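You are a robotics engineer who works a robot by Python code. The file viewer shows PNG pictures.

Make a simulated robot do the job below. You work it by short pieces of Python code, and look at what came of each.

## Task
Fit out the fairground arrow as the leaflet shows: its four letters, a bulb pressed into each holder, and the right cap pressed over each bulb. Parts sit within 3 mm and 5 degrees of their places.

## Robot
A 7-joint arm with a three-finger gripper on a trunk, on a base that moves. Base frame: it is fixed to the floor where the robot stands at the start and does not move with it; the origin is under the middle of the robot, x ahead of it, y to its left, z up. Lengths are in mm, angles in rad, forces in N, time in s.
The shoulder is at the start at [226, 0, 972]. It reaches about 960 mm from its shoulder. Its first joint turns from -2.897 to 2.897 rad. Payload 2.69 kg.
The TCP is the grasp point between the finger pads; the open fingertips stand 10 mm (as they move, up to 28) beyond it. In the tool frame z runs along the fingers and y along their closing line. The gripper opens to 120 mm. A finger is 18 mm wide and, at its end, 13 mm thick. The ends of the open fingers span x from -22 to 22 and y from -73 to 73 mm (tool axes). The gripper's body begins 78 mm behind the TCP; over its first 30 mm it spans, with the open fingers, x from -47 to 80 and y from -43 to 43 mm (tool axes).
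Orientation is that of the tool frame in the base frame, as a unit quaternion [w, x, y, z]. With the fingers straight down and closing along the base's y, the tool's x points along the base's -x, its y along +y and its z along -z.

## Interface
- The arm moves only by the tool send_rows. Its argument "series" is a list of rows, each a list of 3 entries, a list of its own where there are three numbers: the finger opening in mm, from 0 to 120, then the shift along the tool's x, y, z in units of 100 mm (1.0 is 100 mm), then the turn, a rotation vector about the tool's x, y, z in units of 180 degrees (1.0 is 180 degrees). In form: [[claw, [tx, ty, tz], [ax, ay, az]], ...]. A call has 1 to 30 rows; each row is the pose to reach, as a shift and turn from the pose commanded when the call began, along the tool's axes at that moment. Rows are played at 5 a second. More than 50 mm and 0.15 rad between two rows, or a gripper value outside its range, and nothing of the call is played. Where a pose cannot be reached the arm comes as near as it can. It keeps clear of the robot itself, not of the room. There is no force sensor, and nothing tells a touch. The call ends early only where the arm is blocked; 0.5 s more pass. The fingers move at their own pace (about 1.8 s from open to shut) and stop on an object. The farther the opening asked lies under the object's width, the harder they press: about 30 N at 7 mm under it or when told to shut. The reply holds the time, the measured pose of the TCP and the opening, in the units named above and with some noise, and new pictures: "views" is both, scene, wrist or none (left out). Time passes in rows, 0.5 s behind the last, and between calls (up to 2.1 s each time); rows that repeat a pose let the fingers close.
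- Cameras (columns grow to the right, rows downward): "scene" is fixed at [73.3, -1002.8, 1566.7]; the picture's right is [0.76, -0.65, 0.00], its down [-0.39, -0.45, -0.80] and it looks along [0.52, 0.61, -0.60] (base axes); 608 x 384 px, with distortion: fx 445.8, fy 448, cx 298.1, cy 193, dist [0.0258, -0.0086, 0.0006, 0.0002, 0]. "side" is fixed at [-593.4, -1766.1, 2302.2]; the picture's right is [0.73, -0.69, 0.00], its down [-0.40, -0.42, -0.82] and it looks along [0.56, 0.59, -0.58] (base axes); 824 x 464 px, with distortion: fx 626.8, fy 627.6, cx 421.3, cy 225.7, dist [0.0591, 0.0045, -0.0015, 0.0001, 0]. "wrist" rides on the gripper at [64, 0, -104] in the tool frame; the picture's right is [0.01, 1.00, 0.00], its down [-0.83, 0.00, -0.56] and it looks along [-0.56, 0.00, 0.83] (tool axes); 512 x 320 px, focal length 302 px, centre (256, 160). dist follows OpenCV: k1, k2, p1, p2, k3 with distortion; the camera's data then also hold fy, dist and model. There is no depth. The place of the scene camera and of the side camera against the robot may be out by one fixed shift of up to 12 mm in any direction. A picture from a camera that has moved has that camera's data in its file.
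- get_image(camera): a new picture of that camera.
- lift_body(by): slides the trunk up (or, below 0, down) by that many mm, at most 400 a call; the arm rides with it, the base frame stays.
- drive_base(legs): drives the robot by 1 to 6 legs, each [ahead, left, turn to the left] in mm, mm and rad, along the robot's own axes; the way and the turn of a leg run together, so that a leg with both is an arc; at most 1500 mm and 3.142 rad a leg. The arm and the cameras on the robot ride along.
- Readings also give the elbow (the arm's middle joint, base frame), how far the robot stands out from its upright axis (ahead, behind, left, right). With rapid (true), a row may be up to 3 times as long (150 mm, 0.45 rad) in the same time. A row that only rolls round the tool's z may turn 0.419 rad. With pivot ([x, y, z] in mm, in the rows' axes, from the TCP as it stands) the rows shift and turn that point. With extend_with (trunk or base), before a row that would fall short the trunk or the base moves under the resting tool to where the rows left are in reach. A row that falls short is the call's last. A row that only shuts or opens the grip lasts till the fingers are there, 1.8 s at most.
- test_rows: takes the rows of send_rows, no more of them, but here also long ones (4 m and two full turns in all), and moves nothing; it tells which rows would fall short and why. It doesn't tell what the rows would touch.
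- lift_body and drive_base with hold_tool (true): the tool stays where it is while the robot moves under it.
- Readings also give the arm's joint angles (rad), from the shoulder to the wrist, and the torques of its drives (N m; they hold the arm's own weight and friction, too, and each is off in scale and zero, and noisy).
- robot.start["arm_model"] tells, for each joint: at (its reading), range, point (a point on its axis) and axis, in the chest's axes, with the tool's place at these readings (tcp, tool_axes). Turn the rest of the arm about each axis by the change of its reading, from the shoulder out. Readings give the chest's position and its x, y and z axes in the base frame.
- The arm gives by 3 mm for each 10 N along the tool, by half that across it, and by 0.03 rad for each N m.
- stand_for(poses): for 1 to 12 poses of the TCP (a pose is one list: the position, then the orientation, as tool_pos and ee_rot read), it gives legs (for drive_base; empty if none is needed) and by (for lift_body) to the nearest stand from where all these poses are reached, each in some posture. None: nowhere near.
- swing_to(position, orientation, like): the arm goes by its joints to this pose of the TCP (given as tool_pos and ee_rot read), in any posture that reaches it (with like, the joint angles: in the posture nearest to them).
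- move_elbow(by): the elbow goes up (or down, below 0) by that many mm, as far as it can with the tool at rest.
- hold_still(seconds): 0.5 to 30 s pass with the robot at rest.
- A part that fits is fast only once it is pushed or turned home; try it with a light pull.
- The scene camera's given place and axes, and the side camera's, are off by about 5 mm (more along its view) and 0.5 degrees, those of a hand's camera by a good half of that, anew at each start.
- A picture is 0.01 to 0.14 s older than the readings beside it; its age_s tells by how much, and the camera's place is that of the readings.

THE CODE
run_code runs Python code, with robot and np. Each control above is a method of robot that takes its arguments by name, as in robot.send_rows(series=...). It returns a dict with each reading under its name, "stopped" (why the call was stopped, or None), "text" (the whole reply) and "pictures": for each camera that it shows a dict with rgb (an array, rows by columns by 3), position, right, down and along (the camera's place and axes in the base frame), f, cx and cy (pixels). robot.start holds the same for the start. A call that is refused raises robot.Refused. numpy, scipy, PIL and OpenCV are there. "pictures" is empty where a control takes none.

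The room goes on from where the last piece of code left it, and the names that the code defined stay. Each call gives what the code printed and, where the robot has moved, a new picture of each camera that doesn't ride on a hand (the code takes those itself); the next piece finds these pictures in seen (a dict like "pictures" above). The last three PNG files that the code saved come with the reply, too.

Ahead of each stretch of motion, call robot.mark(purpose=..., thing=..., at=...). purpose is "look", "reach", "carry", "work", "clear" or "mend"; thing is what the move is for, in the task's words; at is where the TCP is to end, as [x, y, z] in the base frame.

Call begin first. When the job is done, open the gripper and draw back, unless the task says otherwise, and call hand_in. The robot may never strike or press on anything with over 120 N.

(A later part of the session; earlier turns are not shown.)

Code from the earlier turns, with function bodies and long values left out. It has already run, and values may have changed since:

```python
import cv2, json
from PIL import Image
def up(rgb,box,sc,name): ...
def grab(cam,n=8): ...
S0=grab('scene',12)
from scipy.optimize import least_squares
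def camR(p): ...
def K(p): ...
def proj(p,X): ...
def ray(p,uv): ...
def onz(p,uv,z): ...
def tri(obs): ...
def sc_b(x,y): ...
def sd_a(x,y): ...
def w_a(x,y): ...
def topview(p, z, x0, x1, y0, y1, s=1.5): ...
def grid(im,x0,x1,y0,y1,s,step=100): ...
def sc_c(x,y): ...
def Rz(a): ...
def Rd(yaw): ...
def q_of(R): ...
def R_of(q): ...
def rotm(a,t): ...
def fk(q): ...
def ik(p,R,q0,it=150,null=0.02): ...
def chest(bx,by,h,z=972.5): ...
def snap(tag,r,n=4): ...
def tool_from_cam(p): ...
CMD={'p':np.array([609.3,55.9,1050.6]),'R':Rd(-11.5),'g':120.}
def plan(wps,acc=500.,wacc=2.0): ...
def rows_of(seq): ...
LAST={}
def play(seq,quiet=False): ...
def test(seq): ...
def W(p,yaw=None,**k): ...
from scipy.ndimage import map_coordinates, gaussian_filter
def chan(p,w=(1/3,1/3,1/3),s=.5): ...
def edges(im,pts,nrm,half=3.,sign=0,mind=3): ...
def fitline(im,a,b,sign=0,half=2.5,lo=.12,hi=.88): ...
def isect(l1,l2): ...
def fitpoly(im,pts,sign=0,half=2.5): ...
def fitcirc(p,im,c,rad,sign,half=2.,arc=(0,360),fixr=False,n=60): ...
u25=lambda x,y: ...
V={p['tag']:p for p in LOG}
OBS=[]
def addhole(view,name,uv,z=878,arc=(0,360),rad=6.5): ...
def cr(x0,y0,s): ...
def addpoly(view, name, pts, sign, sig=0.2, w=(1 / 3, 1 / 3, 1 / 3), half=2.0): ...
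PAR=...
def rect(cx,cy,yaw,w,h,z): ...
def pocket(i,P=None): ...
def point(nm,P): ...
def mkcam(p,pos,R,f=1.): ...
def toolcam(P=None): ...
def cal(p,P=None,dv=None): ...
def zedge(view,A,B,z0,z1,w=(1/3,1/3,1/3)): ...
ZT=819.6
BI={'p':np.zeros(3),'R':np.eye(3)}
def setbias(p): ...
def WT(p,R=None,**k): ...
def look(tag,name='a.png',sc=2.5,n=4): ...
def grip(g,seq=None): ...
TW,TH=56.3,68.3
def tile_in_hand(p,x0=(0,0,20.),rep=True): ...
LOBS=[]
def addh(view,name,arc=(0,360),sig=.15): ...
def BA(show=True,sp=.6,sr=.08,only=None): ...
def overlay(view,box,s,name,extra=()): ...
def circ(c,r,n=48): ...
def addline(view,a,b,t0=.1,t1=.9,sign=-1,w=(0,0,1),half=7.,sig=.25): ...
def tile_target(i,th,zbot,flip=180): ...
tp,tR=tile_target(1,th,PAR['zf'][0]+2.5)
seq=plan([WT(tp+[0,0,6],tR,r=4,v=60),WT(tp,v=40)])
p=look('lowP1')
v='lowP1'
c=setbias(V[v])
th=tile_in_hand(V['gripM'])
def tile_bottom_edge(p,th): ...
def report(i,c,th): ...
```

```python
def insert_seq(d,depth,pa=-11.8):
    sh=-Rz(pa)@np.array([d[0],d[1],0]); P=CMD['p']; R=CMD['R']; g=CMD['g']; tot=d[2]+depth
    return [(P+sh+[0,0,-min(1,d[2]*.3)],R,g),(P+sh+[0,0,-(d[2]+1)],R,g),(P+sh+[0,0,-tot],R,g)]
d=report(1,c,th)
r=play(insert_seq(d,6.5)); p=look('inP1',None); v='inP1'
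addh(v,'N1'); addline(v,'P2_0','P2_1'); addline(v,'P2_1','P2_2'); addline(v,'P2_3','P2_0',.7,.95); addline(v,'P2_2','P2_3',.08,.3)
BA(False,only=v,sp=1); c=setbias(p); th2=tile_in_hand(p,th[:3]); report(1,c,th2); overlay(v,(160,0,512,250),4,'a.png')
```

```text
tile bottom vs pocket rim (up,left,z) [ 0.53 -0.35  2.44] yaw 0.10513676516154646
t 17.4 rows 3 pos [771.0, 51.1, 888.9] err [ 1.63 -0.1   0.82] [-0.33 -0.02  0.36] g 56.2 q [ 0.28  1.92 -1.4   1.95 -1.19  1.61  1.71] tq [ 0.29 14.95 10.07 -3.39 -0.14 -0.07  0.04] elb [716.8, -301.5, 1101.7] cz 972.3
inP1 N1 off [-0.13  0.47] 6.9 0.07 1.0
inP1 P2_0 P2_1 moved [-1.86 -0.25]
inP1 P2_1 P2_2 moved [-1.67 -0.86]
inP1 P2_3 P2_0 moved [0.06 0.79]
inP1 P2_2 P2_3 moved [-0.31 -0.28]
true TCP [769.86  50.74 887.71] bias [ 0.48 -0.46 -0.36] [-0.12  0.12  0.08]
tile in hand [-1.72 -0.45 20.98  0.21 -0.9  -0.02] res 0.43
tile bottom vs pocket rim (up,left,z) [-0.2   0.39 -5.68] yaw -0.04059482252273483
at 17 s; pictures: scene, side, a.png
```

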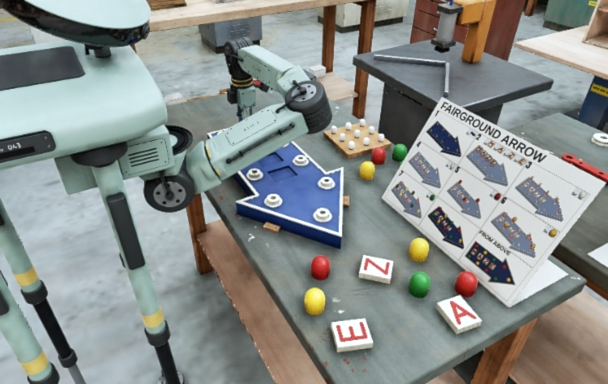

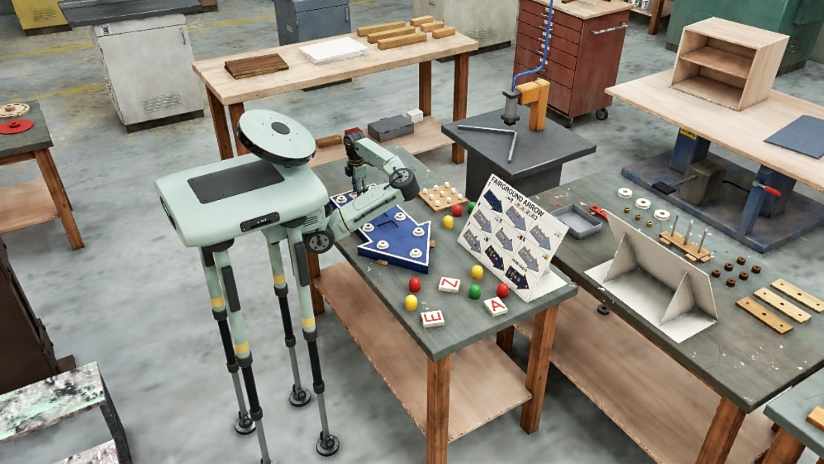

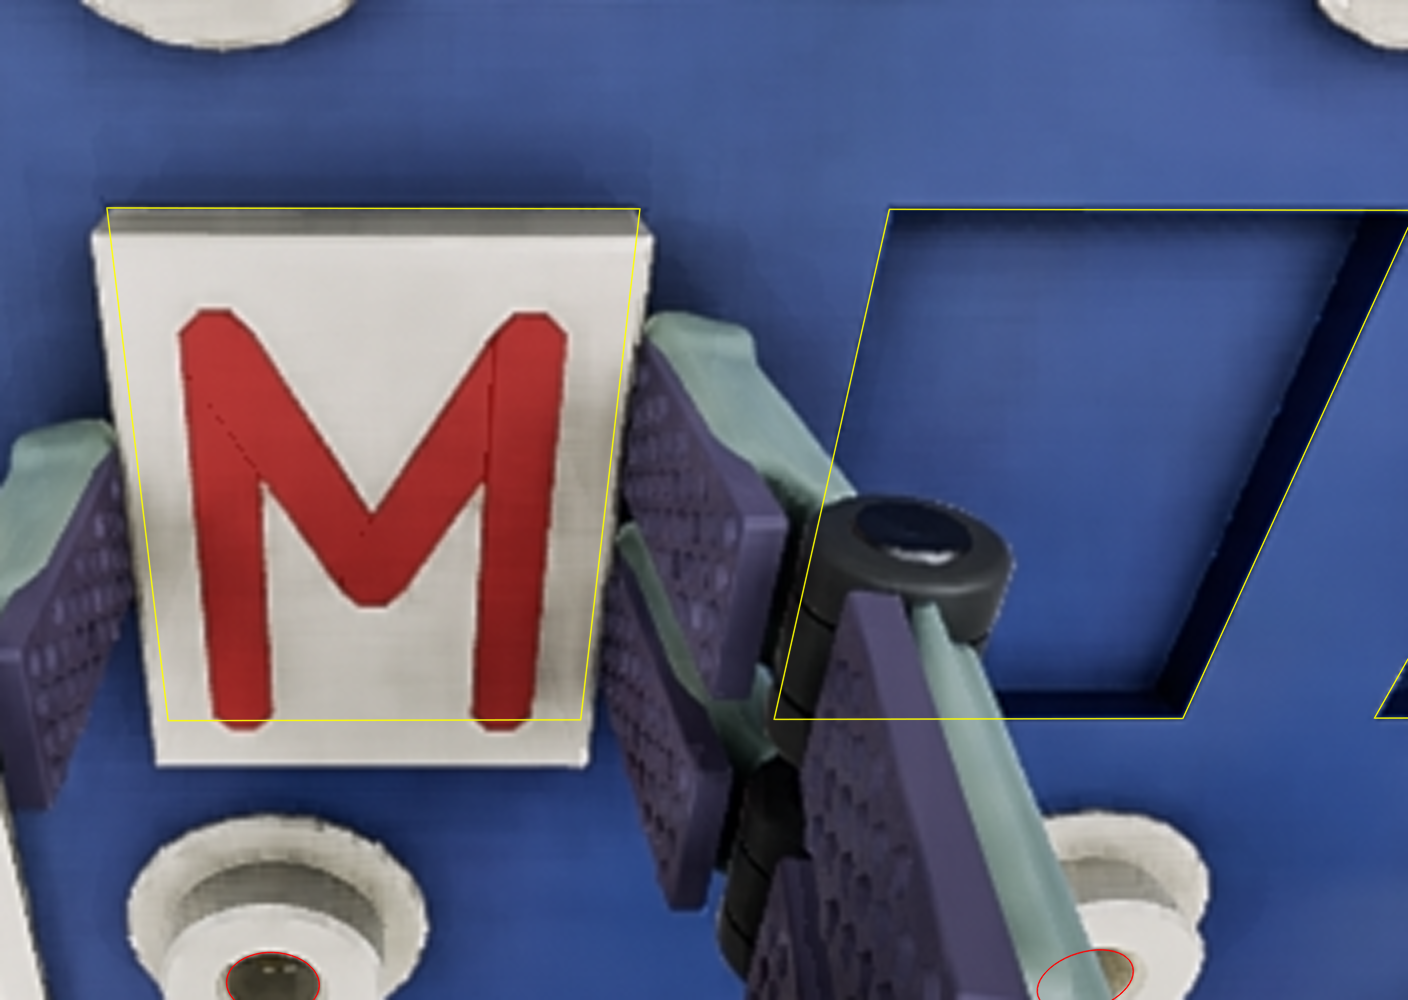

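```python
robot.mark(purpose='work',thing='letter M',at=[770,51,886])
P=CMD['p']; r=play([(P+[0,0,-2],CMD['R'],CMD['g']),(P+[0,0,-4],CMD['R'],CMD['g'])]); p=look('prP1',None); v='prP1'
addline(v,'P2_0','P2_1',.1,.8); addline(v,'P2_1','P2_2',.3,.9); addline(v,'P2_3','P2_0',.7,.95); addline(v,'P2_2','P2_3',.08,.3); addh(v,'N1',arc=(-80,60))
BA(False,only=v,sp=1); c=setbias(p); th2=tile_in_hand(p,th[:3]); report(1,c,th2); overlay(v,(160,0,512,250),4,'a.png')
def force(p,pref):
    # rough external force on the tool from torque change
    P,Rc,pts,axs=fk(p['q']); J=np.cross(axs,P-pts)/1000; F=np.linalg.lstsq(J,-(p['tq']-pref['tq']),rcond=None)[0]; return Rz(-11.4)@F
print(force(p,V['lowP1']))
```

```text
t 18.0 rows 2 pos [770.9, 51.0, 888.7] err [ 1.53 -0.2   4.62] [-0.11 -0.04  0.13] g 56.2 q [ 0.28  1.92 -1.4   1.95 -1.19  1.6   1.71] tq [-0.88 12.37  6.38 -2.24 -0.14 -0.26 -0.04] elb [714.7, -305.2, 1097.2] cz 972.6
prP1 P2_0 P2_1 moved [2.47 2.67]
prP1 P2_1 P2_2 moved [2.52 2.55]
prP1 P2_3 P2_0 moved [-3.27 -2.06]
prP1 P2_2 P2_3 moved [-1.2  -1.18]
prP1 N1 off [-1.01  1.54] 7.35 0.07 1.0
true TCP [769.78  50.56 887.12] bias [ 0.41 -0.64  3.05] [ 0.   -0.01  0.02]
tile in hand [-1.72 -0.43 20.95  0.37 -0.79  0.04] res 0.73
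tile bottom vs pocket rim (up,left,z) [-0.18  0.27 -6.25] yaw -0.1575474792912246
[-0.68 -1.   10.03]
at 18 s; pictures: scene, side, a.png
```

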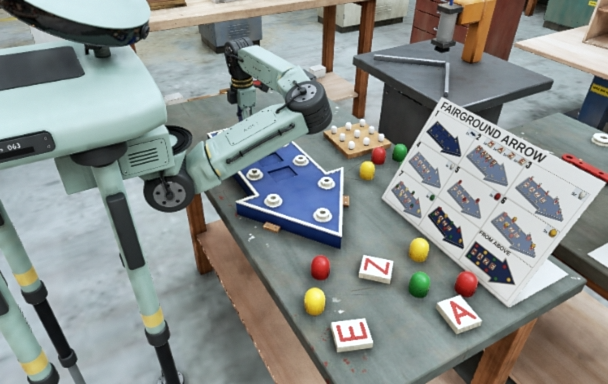

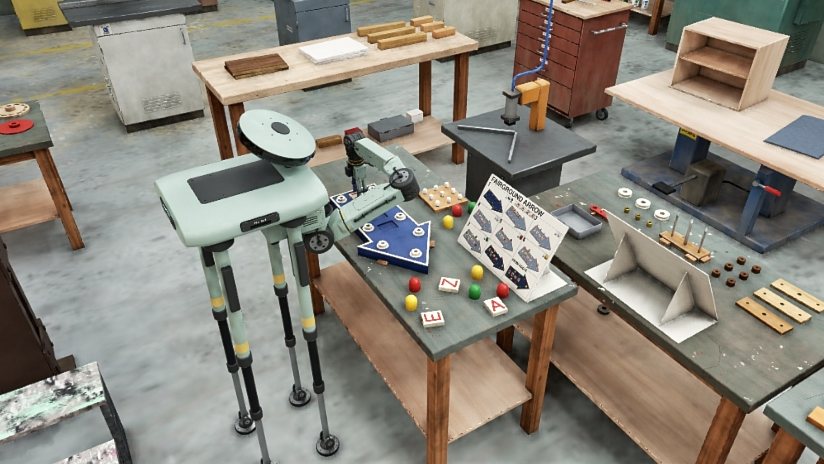

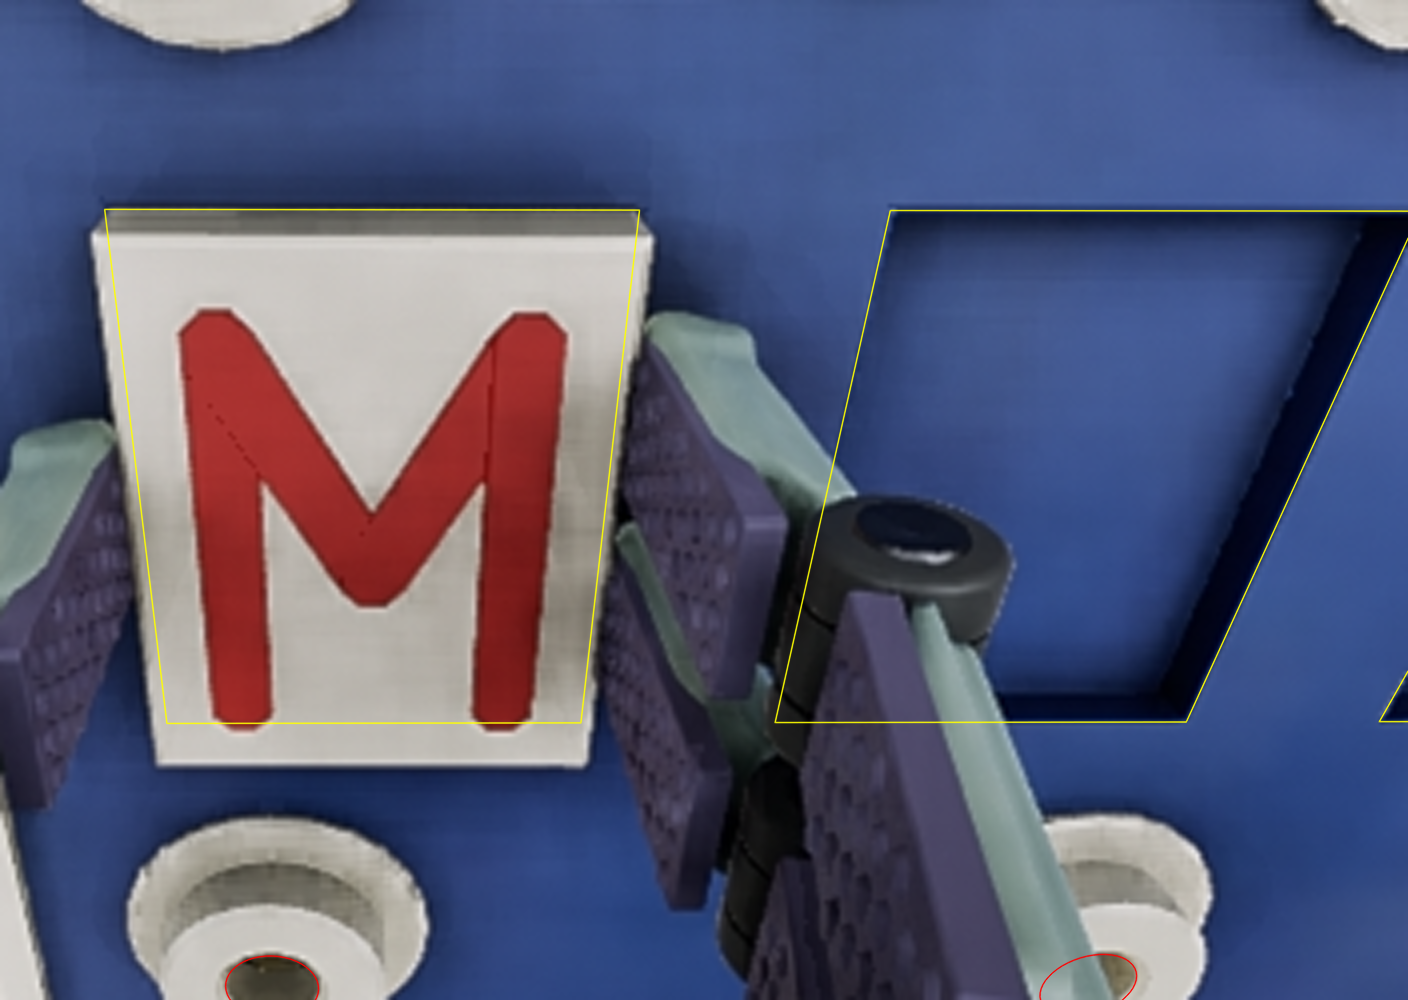

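```python
from scipy.spatial import ConvexHull
def rev_pts(c,prof,R=np.eye(3),n=72):
    t=np.linspace(0,2*np.pi,n,endpoint=False); U=np.c_[np.cos(t),np.sin(t),0*t]
    return np.vstack([U*r+[0,0,z] for r,z in prof])@R.T+c
def cap_prof(r,h,hd):
    a=np.linspace(0,np.pi/2,14); return [(r,0)]+[(r*np.cos(t),h-hd+hd*np.sin(t)) for t in a]
def outline(c,X,n=70):
    uv=proj(c,X); H=uv[ConvexHull(uv).vertices]; H=np.vstack([H,H[:1]]); s=np.r_[0,np.cumsum(np.linalg.norm(np.diff(H,axis=0),axis=1))]
    t=np.linspace(0,s[-1],n,endpoint=False); f=lambda t:np.c_[np.interp(t%s[-1],s,H[:,0]),np.interp(t%s[-1],s,H[:,1])]
    P=f(t); T=f(t+.7)-f(t-.7); N=np.c_[T[:,1],-T[:,0]]; N/=np.linalg.norm(N,axis=1)[:,None]; N*=np.sign(np.sum(N*(P-P.mean(0)),1))[:,None]; return P,N
def colscore(p,col):
    a=p['rgb'].astype(float); R,G,B=a[...,0],a[...,1],a[...,2]; s=R+G+B+60
    v={'r':(R-np.maximum(G,B))/s,'y':(np.minimum(R,G)-B)/s,'g':(G-np.maximum(R,B))/s}[col]; return gaussian_filter(v*300,.5)
def sil_edges(c,im,X,half,sign=-1,mind=4,n=70):
    P,N=outline(c,X,n); E,ok=edges(im,P,N,half,sign,mind); return E[ok],N[ok]
def sil_res(c,X,E,N): return (proj(c,X)@N.T).max(0)-np.sum(E*N,1)
CAP={'r1':('r',(320,268)),'y1':('y',(315,301)),'y2':('y',(419,250)),'g1':('g',(419,285)),'r2':('r',(466,284)),'y3':('y',(367,171)),'r3':('r',(379,156)),'g2':('g',(400,152))}
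cs=cal(S0); capxy={k:onz(cs,v[1],ZT+27)[0][:2] for k,v in CAP.items()}; shp=np.array([21,55,21.])
capviews={k:['scene'] for k in CAP}; capviews['r1'].append('way1'); capviews['y3'].append('afterdrive')
ks=list(CAP); ZT=PAR['ztile'][0]-15
for half in (4,2.5,1.5):
    ob=[(i,cal(V[v]))+sil_edges(cal(V[v]),colscore(V[v],CAP[k][0]),rev_pts(np.r_[capxy[k],ZT],cap_prof(*shp)),half*(1 if v=='scene' else 1.6)) for i,k in enumerate(ks) for v in capviews[k]]
    f=least_squares(lambda x:np.concatenate([sil_res(c,rev_pts(np.r_[x[3+2*i:5+2*i],ZT],cap_prof(*x[:3]),n=48),E,N) for i,c,E,N in ob]),np.r_[shp,np.concatenate([capxy[k] for k in ks])],loss='soft_l1',f_scale=.3,diff_step=1e-4)
    shp=f.x[:3]; capxy={k:f.x[3+2*i:5+2*i] for i,k in enumerate(ks)}
print(shp,capxy,np.median(abs(f.fun)),ZT)
x,y,a=PAR['tA']
for k in ('r2','g1','y2'): print(k,'in tool frame at A',Rd(a-180).T@(np.r_[capxy[k],0]-[x,y,0]))
x,y,a=PAR['tZ']
for k in ('r1','g1','y2'): print(k,'in tool frame at Z',Rd(a-180).T@(np.r_[capxy[k],0]-[x,y,0]))
x,y,a=PAR['tE']
for k in ('r1','y1'): print(k,'in tool frame at E',Rd(a).T@(np.r_[capxy[k],0]-[x,y,0]))
def hull_overlay(p,Xs,box,s,name,c=None):
    c=c or cal(p); x0,y0,x1,y1=box; im=cv2.resize(p['rgb'][y0:y1,x0:x1],None,fx=s,fy=s,interpolation=cv2.INTER_CUBIC)
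    for X in Xs:
        uv=(outline(c,X,120)[0]-[x0,y0]+.5)*s-.5; cv2.polylines(im,[np.round(uv*16).astype(np.int32)],True,(0,255,255),1,cv2.LINE_AA,4)
    Image.fromarray(im).save(name)
hull_overlay(V['way1'],[rev_pts(np.r_[capxy['r1'],ZT],cap_prof(*shp))],(60,220,140,290),10,'a.png')
```

```text
[19.81 48.85 27.45] {'r1': array([ 566.73, -511.19]), 'y1': array([ 496.92, -570.62]), 'y2': array([ 779.87, -618.88]), 'g1': array([ 692.58, -684.25]), 'r2': array([ 769.14, -747.71]), 'y3': array([ 930.08, -321.71]), 'r3': array([1017.24, -290.17]), 'g2': array([1083.21, -318.99])} 0.32957535877011424 819.4193022614587
r2 in tool frame at A [52.83 57.8   0.  ]
g1 in tool frame at A [ 86.68 -35.7    0.  ]
y2 in tool frame at A [177.7   24.36   0.  ]
r1 in tool frame at Z [-119.08   39.12    0.  ]
g1 in tool frame at Z [94.64 28.35  0.  ]
y2 in tool frame at Z [ 87.63 -80.47   0.  ]
r1 in tool frame at E [ -27.62 -172.57    0.  ]
y1 in tool frame at E [-55.06 -85.09   0.  ]
at 18 s; pictures: a.png
```

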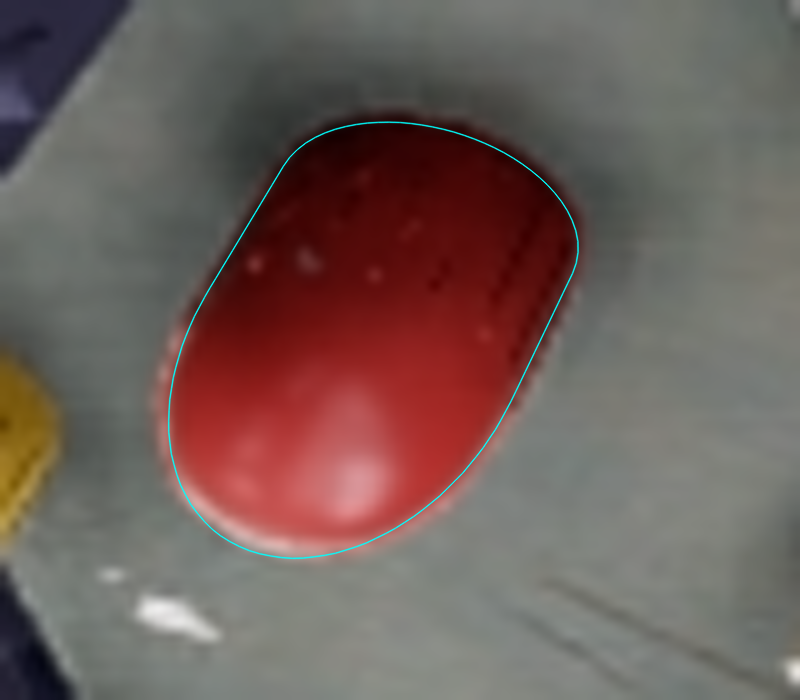

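```python
def release(thing,unload,g,lift,v=150):
    P=CMD['p']+[0,0,unload]; R=CMD['R']
    robot.mark(purpose='clear',thing=thing,at=(P+[0,0,lift]).round(1).tolist())
    seq=[(P,R,CMD['g']),(P,R,g)]; old=dict(CMD); CMD.update(p=P,g=g); seq+=plan([W(P+[0,0,lift],v=v)]); CMD.update(old)
    return play(seq)
def nobias(): BI['p']=np.zeros(3); BI['R']=np.eye(3)
release('letter M',3.5,68,35); p=look('relM','a.png',2)
x,y,a=PAR['tA']; nobias()
robot.mark(purpose='reach',thing='letter A',at=[float(x),float(y),854])
P=CMD['p']
seq=plan([W([P[0]-8,P[1]-50,950],r=40),W([700,-330,955],r=200),W([x,y+30,945],a-180,g=70,r=40),W([x,y,905])])
test(seq); r=play(seq); p=look('hovA','b.png'); setbias(p)
```

```text
t 19.6 rows 5 pos [769.5, 50.7, 921.5] err [ 0.13 -0.5  -1.08] [ 0.11 -0.18  0.24] g 67.8 q [ 0.27  1.95 -1.33  1.91 -1.14  1.66  1.7 ] tq [ 0.25 14.9   9.99 -4.03 -0.01  0.12 -0.05] elb [707.2, -299.0, 1112.9] cz 972.7
23 every row is in reach
t 24.7 rows 23 pos [697.2, -776.5, 902.4] err [ 0.31  1.4  -2.6 ] [-0.09 -0.07 -0.04] g 69.9 q [ 1.34  1.8  -1.47  0.84 -1.47  1.79 -1.9 ] tq [ 0.28 24.65  7.83 -0.7  -0.09 -0.12  0.02] elb [444.1, -526.1, 1057.3] cz 972.7
true TCP [ 695.83 -776.43  902.94] bias [-1.06  1.47 -2.06] [-0.21  0.05 -0.24]
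at 25 s; pictures: scene, side, a.png, b.png
```

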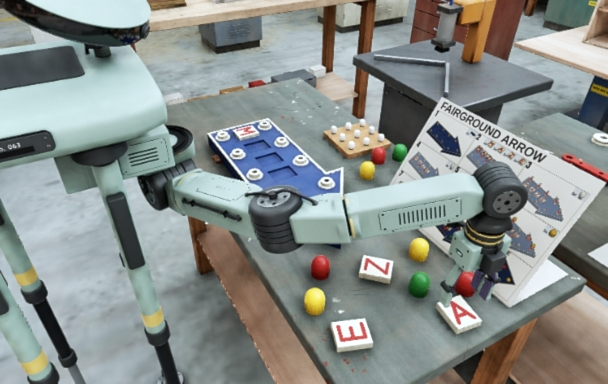

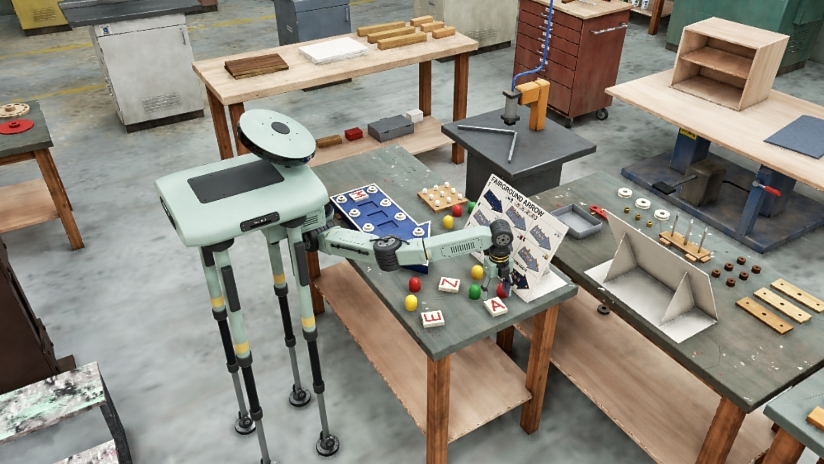

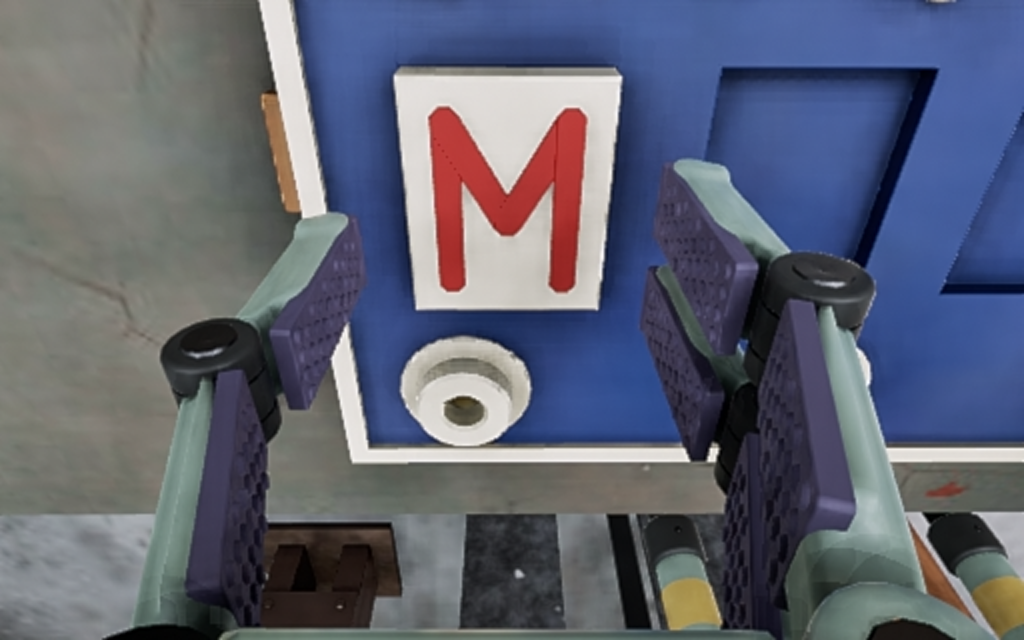

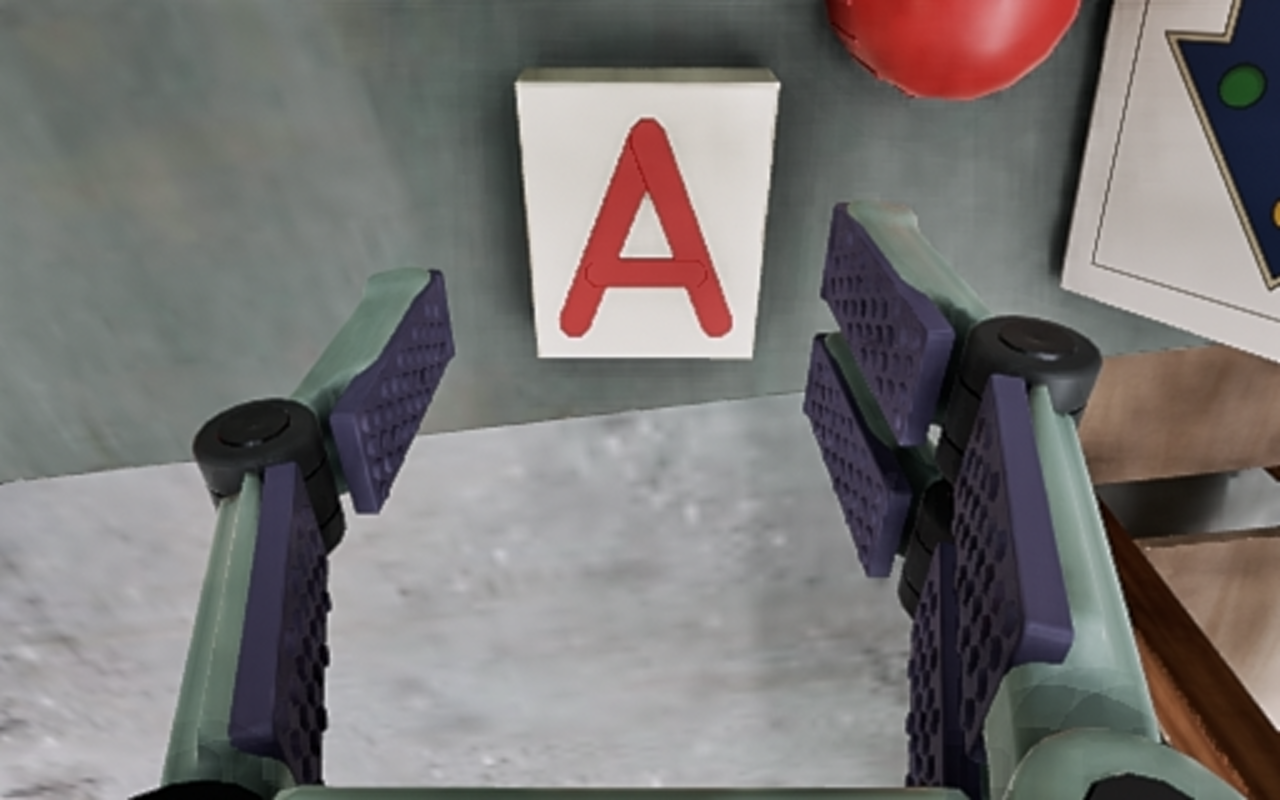

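```python
def see_tile(v,L,full=True):
    c=cal(V[v]); im=chan(V[v],(0,0,1)); C=proj(c,[point(f'{L}_{k}',PAR) for k in range(4)])
    C1=fitpoly(im,C,1,4.5); C1=fitpoly(im,C1,1,2); print('corners moved',(C1-C).ravel())
    for k in range(4): OBS.append((v,f'{L}_{k}',C1[k],.2))
    BA(False,sp=.8,only=None if full else v); c=cal(V[v]); print('res',abs(proj(c,[point(f'{L}_{k}',PAR) for k in range(4)])-C1).max().round(2),PAR['t'+L],PAR['ztile'],PAR['v'+v])
def pick_tile(L,v,flip=180):
    setbias(V[v]); x,y,a=PAR['t'+L]; z=PAR['ztile'][0]+19.8
    seq=plan([WT([x,y,z+22],a-flip,g=68,r=12,v=150),WT([x,y,z],g=67,v=70)])
    r=play(grip(49,seq)); p=look('grip'+L); return tile_in_hand(p)
see_tile('hovA','A')
th=pick_tile('A','hovA')
```

```text
corners moved [ 2.79  0.22  2.05  0.27  1.43 -0.41  1.76 -0.5 ]
res 0.13 [ 697.4  -778.13   70.17] [834.45] [-0.55  0.37  0.86 -0.   -0.    0.01]
true TCP [ 695.28 -776.06  903.81] bias [-1.61  1.84 -1.19] [-0.22  0.05 -0.23]
t 26.9 rows 5 pos [698.8, -778.8, 853.7] err [-0.21  1.16 -1.74] [ 0.05 -0.32 -0.35] g 56.1 q [ 1.36  1.73 -1.5   0.89 -1.49  1.72 -1.88] tq [-0.5  24.7   8.07 -0.61 -0.01  0.02 -0.01] elb [438.9, -535.0, 1031.9] cz 972.7
tile in hand [ 0.39 -0.42 19.17  0.44 -0.36  0.03] res 1.1
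at 27 s; pictures: scene, side, a.png
```

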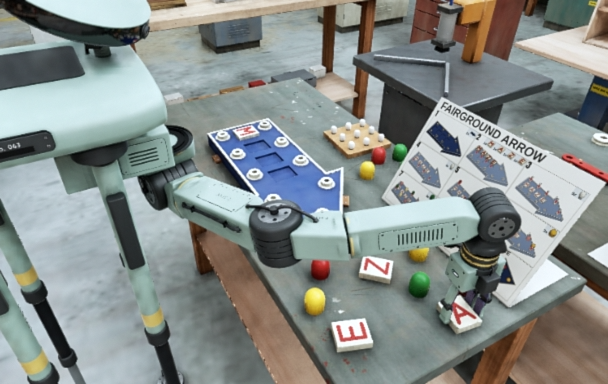

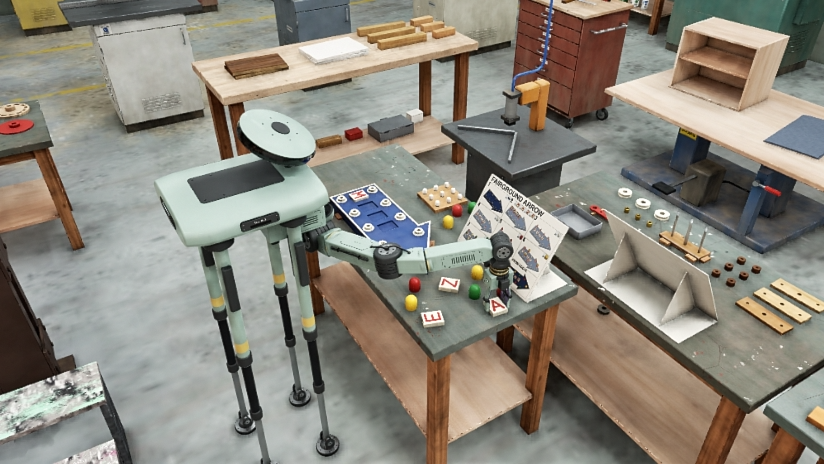

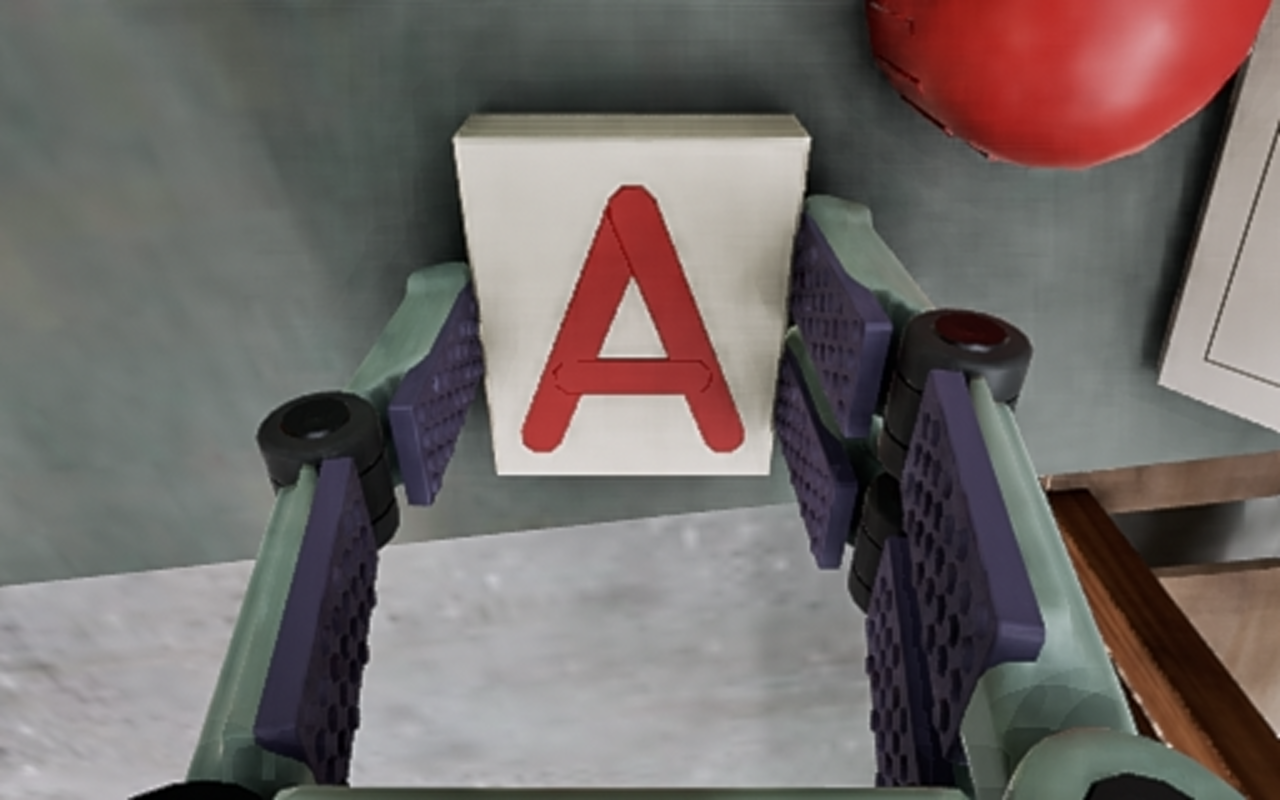

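```python
def carry_tile(L,i,th,mid,flip=180,above=5):
    BI['p']=np.array([.4,-.6,-1.2]); BI['R']=np.eye(3)
    tp,tR=tile_target(i,th,PAR['zf'][0]+above,flip); P=CMD['p']
    robot.mark(purpose='carry',thing='letter '+L,at=(tp-[0,0,above+6]).round(1).tolist())
    seq=plan([W([P[0],P[1],905],v=170),W([P[0],P[1],942],r=36)]+mid+[WT([tp[0],tp[1],940],tR,r=32),WT(tp,v=110)])
    test(seq); r=play(seq); return look('low'+L)
def plan2(wps,acc=500.):
    pass
# let the hand keep its speed through waypoints: spread the turn over the level part of the way
def spread(pts,y0,y1,start):
    P=[np.array(start,float)]+[np.array(p,float) for p in pts]; s=np.cumsum([np.linalg.norm(P[i+1]-P[i]) for i in range(len(pts))]); return y0+(y1-y0)*s/s[-1]
pc,pa=pocket(2); P=CMD['p']; ys=spread([[700,-330,950],[pc[0],pc[1],940]],-109.8,-191.8,[P[0],P[1],942])
p=carry_tile('A',2,th,[W([700,-330,950],ys[0],r=140)])
```

```text
22 every row is in reach
t 31.7 rows 22 pos [750.4, -31.1, 898.2] err [-0.04  0.04  0.3 ] [0.13 0.1  0.09] g 48.8 q [ 0.54  1.91 -1.29  2.12 -1.14  1.62  1.64] tq [ 0.   13.76  9.67 -3.68 -0.09 -0.08 -0.05] elb [672.7, -384.9, 1100.0] cz 973.5
at 32 s; pictures: scene, side, a.png
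```

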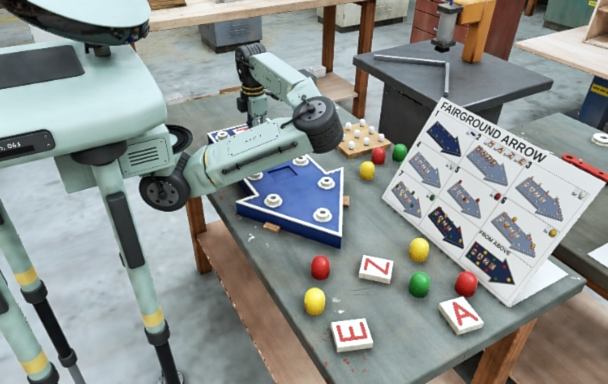

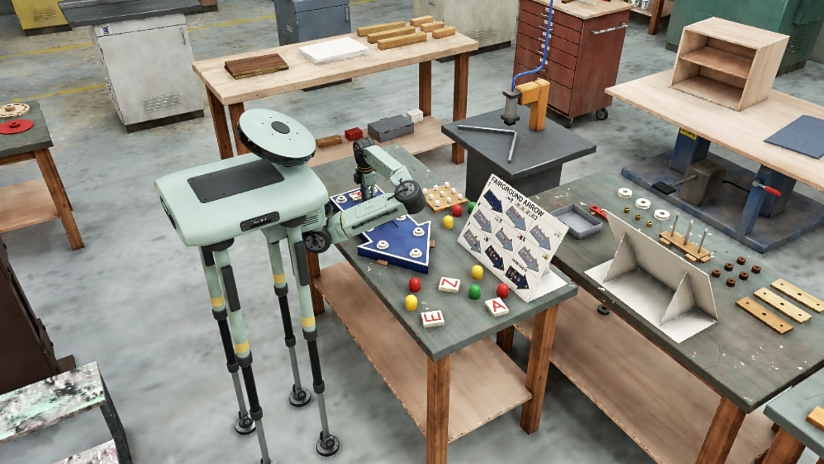

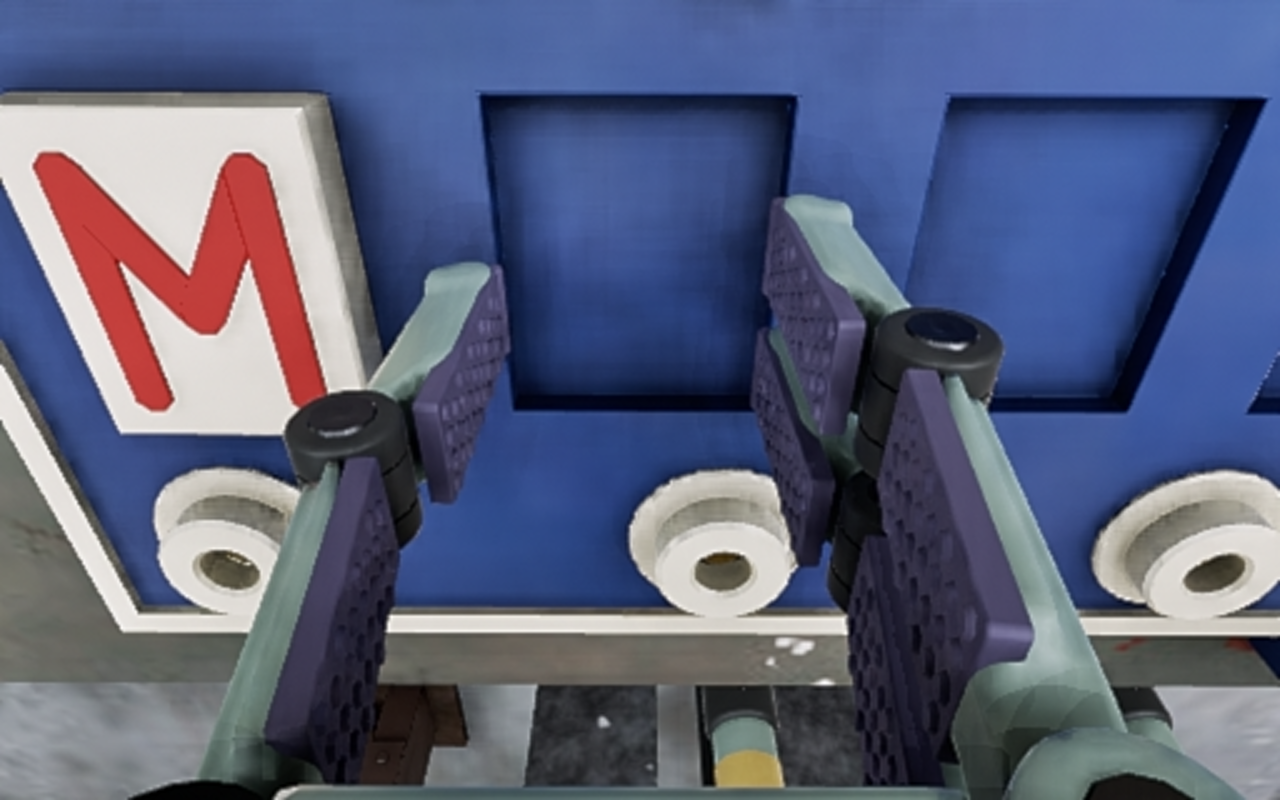

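```python
S1=grab('scene',10); V['scene1']=S1; cs=cal(S1)
C=proj(cs,[point(f'A_{k}',PAR) for k in range(4)]); im=chan(S1,(0,0,1)); C1=fitpoly(im,C,1,4); C1=fitpoly(im,C1,1,2); X=onz(cs,C1,PAR['ztile'][0]); print(X.mean(0),PAR['tA'],np.linalg.norm(X-np.roll(X,1,0),axis=1)); d=X[0]+X[1]-X[2]-X[3]; print(np.degrees(np.arctan2(d[1],d[0])))
box=(380,230,520,350)
a=cv2.resize(S0['rgb'][230:350,380:520],None,fx=5,fy=5,interpolation=cv2.INTER_CUBIC); b=cv2.resize(S1['rgb'][230:350,380:520],None,fx=5,fy=5,interpolation=cv2.INTER_CUBIC)
Image.fromarray(np.hstack([a,b])).save('a.png')
a=cv2.resize(V['gripM']['rgb'][40:240,140:380],None,fx=3,fy=3,interpolation=cv2.INTER_CUBIC); b=cv2.resize(V['gripA']['rgb'][40:240,140:380],None,fx=3,fy=3,interpolation=cv2.INTER_CUBIC)
Image.fromarray(np.hstack([a,b])).save('b.png')
print(LAST['r']['text'])
```

```text
[ 698.09 -782.2   834.45] [ 697.4  -778.13   70.17] [68.78 57.02 68.84 56.27]
67.65085995872587
clock: 31.7
tool_pos: [750.4, -31.1, 898.2]
ee_rot: [-0.001, 0.995, -0.102, -0.001]
grip_width: 48.8
joint angles: [0.541, 1.908, -1.293, 2.124, -1.138, 1.616, 1.644]
joint torques: [0.0, 13.76, 9.67, -3.68, -0.09, -0.08, -0.05]
elbow: [672.7, -384.9, 1100.0]
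joints allow a turn about the tool's z of: [1.396, -4.712]
trunk travel left (down, up): [-549.0, 64.0]
robot x, y, heading: [179.7, -135.7, -0.199]
stands out: [626.0, 306.0, 306.0, 306.0]
chest position: [302.7, -161.0, 973.5]
chest axes: [[0.9797, -0.2004, 0.0], [0.2004, 0.9797, 0.0], [0.0, 0.0, 1.0]]
at 32 s; pictures: a.png, b.png
```

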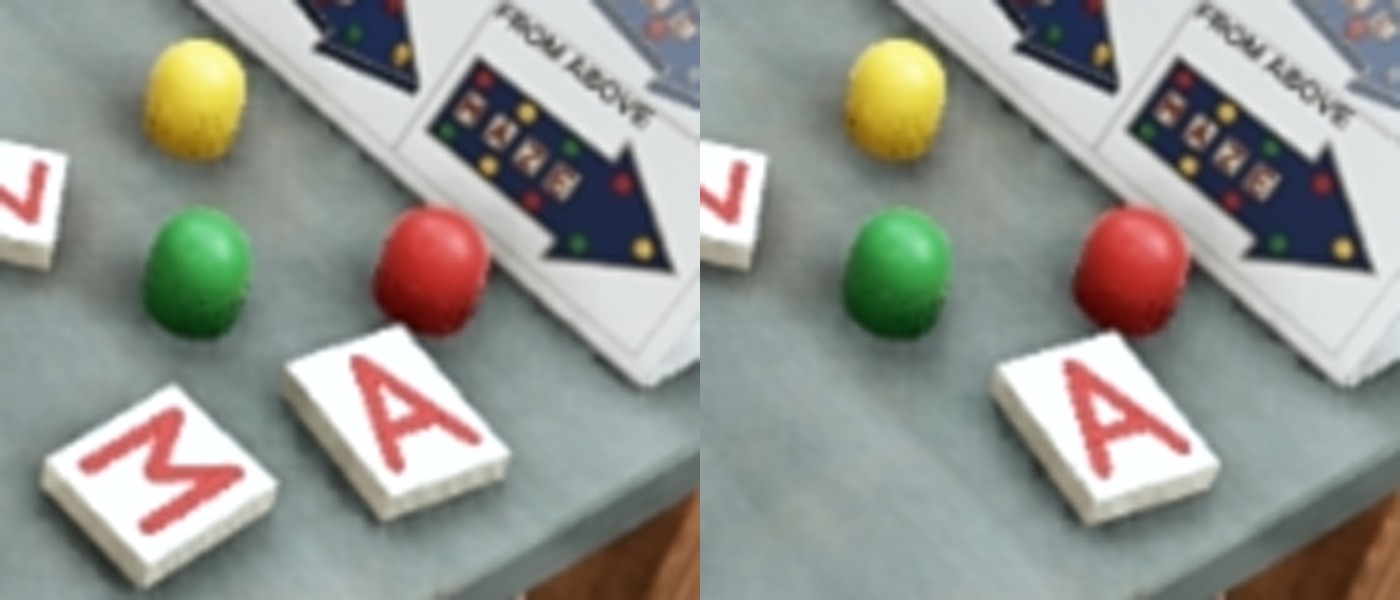

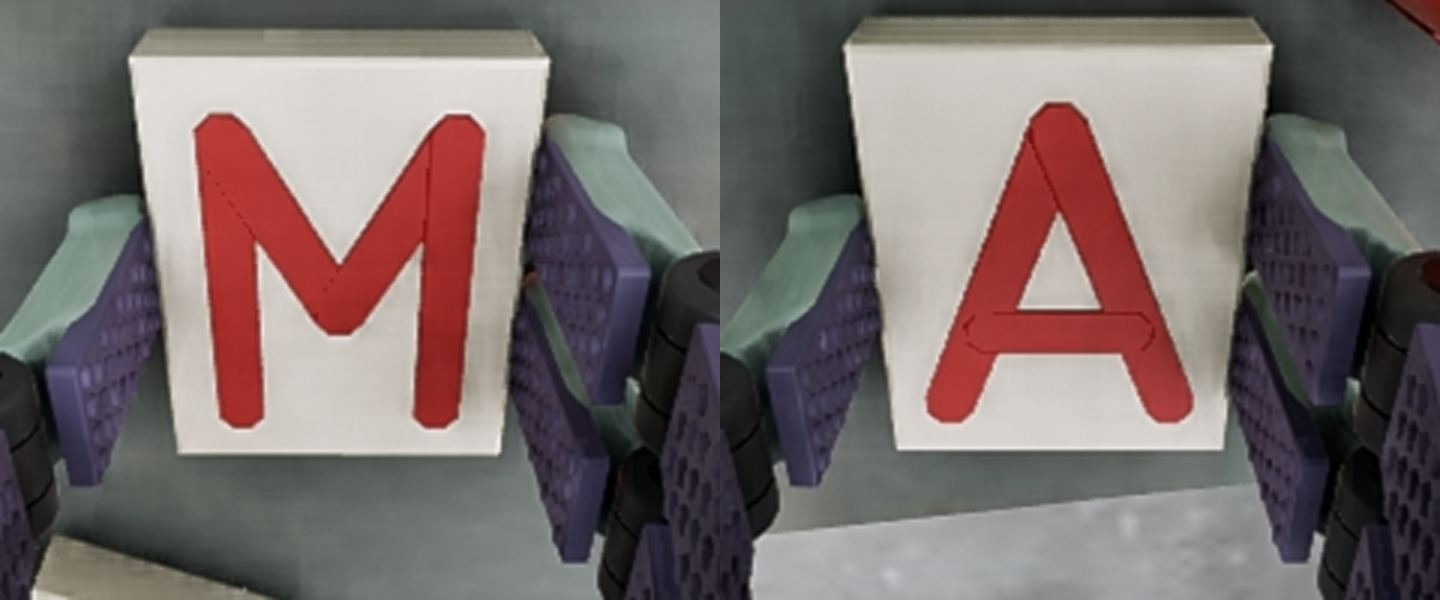

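```python
v='lowA'; V['emptyP2']=V.pop('lowA'); v='emptyP2'; V[v]['tag']=v
addh(v,'N2'); addh(v,'N3'); addh(v,'N1',arc=(-100,130))
addline(v,'P2_0','P2_1'); addline(v,'P2_2','P2_3',.12,.9); addline(v,'P2_3','P2_0',.55,.95); addline(v,'P2_1','P2_2',.03,.25)
addline(v,'P3_0','P3_1'); addline(v,'P3_1','P3_2'); addline(v,'P3_2','P3_3',.08,.5); addline(v,'P3_3','P3_0',.55,.95)
BA(sp=.8)
# the tile has moved: new parameters
OBS[:]=[o for o in OBS if not o[1].startswith('A_')]
for k in range(4): OBS.append(('scene',f'A_{k}',C1[k],.25))
PAR['tA']=np.array([698.1,-782.2,67.7]); x,y,a=PAR['tA']; nobias(); P=CMD['p']
robot.mark(purpose='mend',thing='letter A',at=[float(x),float(y),854])
ys=spread([[700,-330,955],[x,y+30,945]],-191.8,a-180,[P[0],P[1],945])
seq=plan([W([P[0],P[1],945],r=35),W([700,-330,955],ys[0],g=65,r=140),W([x,y+30,945],a-180,g=70,r=40),W([x,y,905])])
test(seq); r=play(seq); p=look('hovA2','b.png'); see_tile('hovA2','A')
```

```text
emptyP2 N2 off [-1.15  0.7 ] 6.92 0.08 1.0
emptyP2 N3 off [-1.41 -0.4 ] 6.73 0.19 1.0
emptyP2 N1 off [-1.13  2.22] 6.89 0.09 1.0
emptyP2 P2_0 P2_1 moved [1.44 0.85]
emptyP2 P2_2 P2_3 moved [-2.05 -1.9 ]
emptyP2 P2_3 P2_0 moved [-1.86 -1.81]
emptyP2 P2_1 P2_2 moved [0.94 0.88]
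emptyP2 P3_0 P3_1 moved [1.48 1.14]
emptyP2 P3_1 P3_2 moved [-0.55 -0.04]
emptyP2 P3_2 P3_3 moved [-1.5  -1.58]
emptyP2 P3_3 P3_0 moved [-0.98 -0.46]
afterdrive rms 0.22 max 0.52 [ 0.64  1.75  1.07  0.01 -0.01 -0.02]
emptyP2 rms 0.2 max 0.47 [ 0.06 -0.57 -1.08 -0.04  0.01  0.04]
gripM rms 0.06 max 0.09 [-0.07 -0.23  0.03 -0.    0.01  0.02]
hovA rms 0.08 max 0.13 [-0.51  0.38  0.88 -0.    0.    0.01]
hovM rms 0.08 max 0.17 [ 0.3  -0.32 -0.04 -0.02 -0.02  0.  ]
hovP1 rms 0.37 max 0.63 [-0.44 -0.95  0.37  0.09 -0.04  0.01]
inP1 rms 0.35 max 0.86 [-0.76  0.42 -0.72  0.07  0.01  0.08]
lowP1 rms 0.25 max 0.55 [-0.45  0.2  -0.02  0.07  0.01 -0.11]
prP1 rms 0.33 max 0.69 [ 0.78 -0.9   0.07 -0.11  0.03 -0.01]
scene rms 0.11 max 0.26 [ 2.81 -1.23 -7.22 -0.08 -0.04 -0.04]
start rms 0.01 max 0.01 [ 1.34  1.43  0.05  0.   -0.01  0.08]
way1 rms 0.12 max 0.25 [ 0.28  0.41 -0.56  0.03 -0.01  0.02]
mt [ 2.3   0.73 -0.02] +- [0.41 0.2  0.74]
mr [-0.01  0.11  0.08] +- [0.06 0.08 0.06]
zt [871.06] +- [0.77]
zf [857.75] +- [0.79]
ztile [834.46] +- [0.88]
tile [56.65 68.5 ] +- [0.18 0.21]
pock [57.37 68.97] +- [0.11 0.12]
pk [768.52  51.28 -11.81  84.35] +- [0.38 0.39 0.06 0.14]
tips [ 9.97 24.36] +- [0.58 0.65]
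pad [ 0.33 -0.07] +- [0.19 0.08]
fs [0.12] +- [0.23]
hN1 [700.13  80.92] +- [0.4  0.41]
hN2 [675.5 -36.9] +- [0.38 0.36]
hN3 [ 650.87 -154.59] +- [0.44 0.42]
hN4 [ 617.65 -280.99] +- [0.43 0.51]
hT [ 673.33 -404.25] +- [0.45 0.61]
hF4 [ 773.81 -313.16] +- [0.43 0.5 ]
hF3 [ 793.59 -184.84] +- [0.41 0.41]
hF2 [818.4  -66.95] +- [0.49 0.42]
hF1 [843.36  50.75] +- [0.56 0.46]
tM [ 601.74 -736.     -8.36] +- [0.57 0.5  0.12]
tA [ 697.5  -778.1    70.18] +- [0.61 0.59 0.12]
tZ [ 664.99 -589.58  -56.82] +- [0.55 0.52 0.28]
tE [ 498.5  -672.23  147.85] +- [0.69 0.52 0.13]
20 every row is in reach
t 36.3 rows 20 pos [698.1, -783.0, 902.8] err [ 0.  -0.8 -2.2] [-0.13  0.19  0.13] g 70.3 q [ 1.31  1.8  -1.48  0.78 -1.48  1.8  -1.9 ] tq [ 0.55 24.82  7.03 -0.38 -0.05 -0.11  0.04] elb [456.7, -524.0, 1056.7] cz 972.4
corners moved [ 1.66 -1.13  2.94 -0.83  1.61  0.22  1.1   0.2 ]
res 0.17 [ 698.63 -782.06   67.52] [834.87] [-0.69  0.03 -0.78 -0.01 -0.    0.01]
at 36 s; pictures: scene, side, b.png
```

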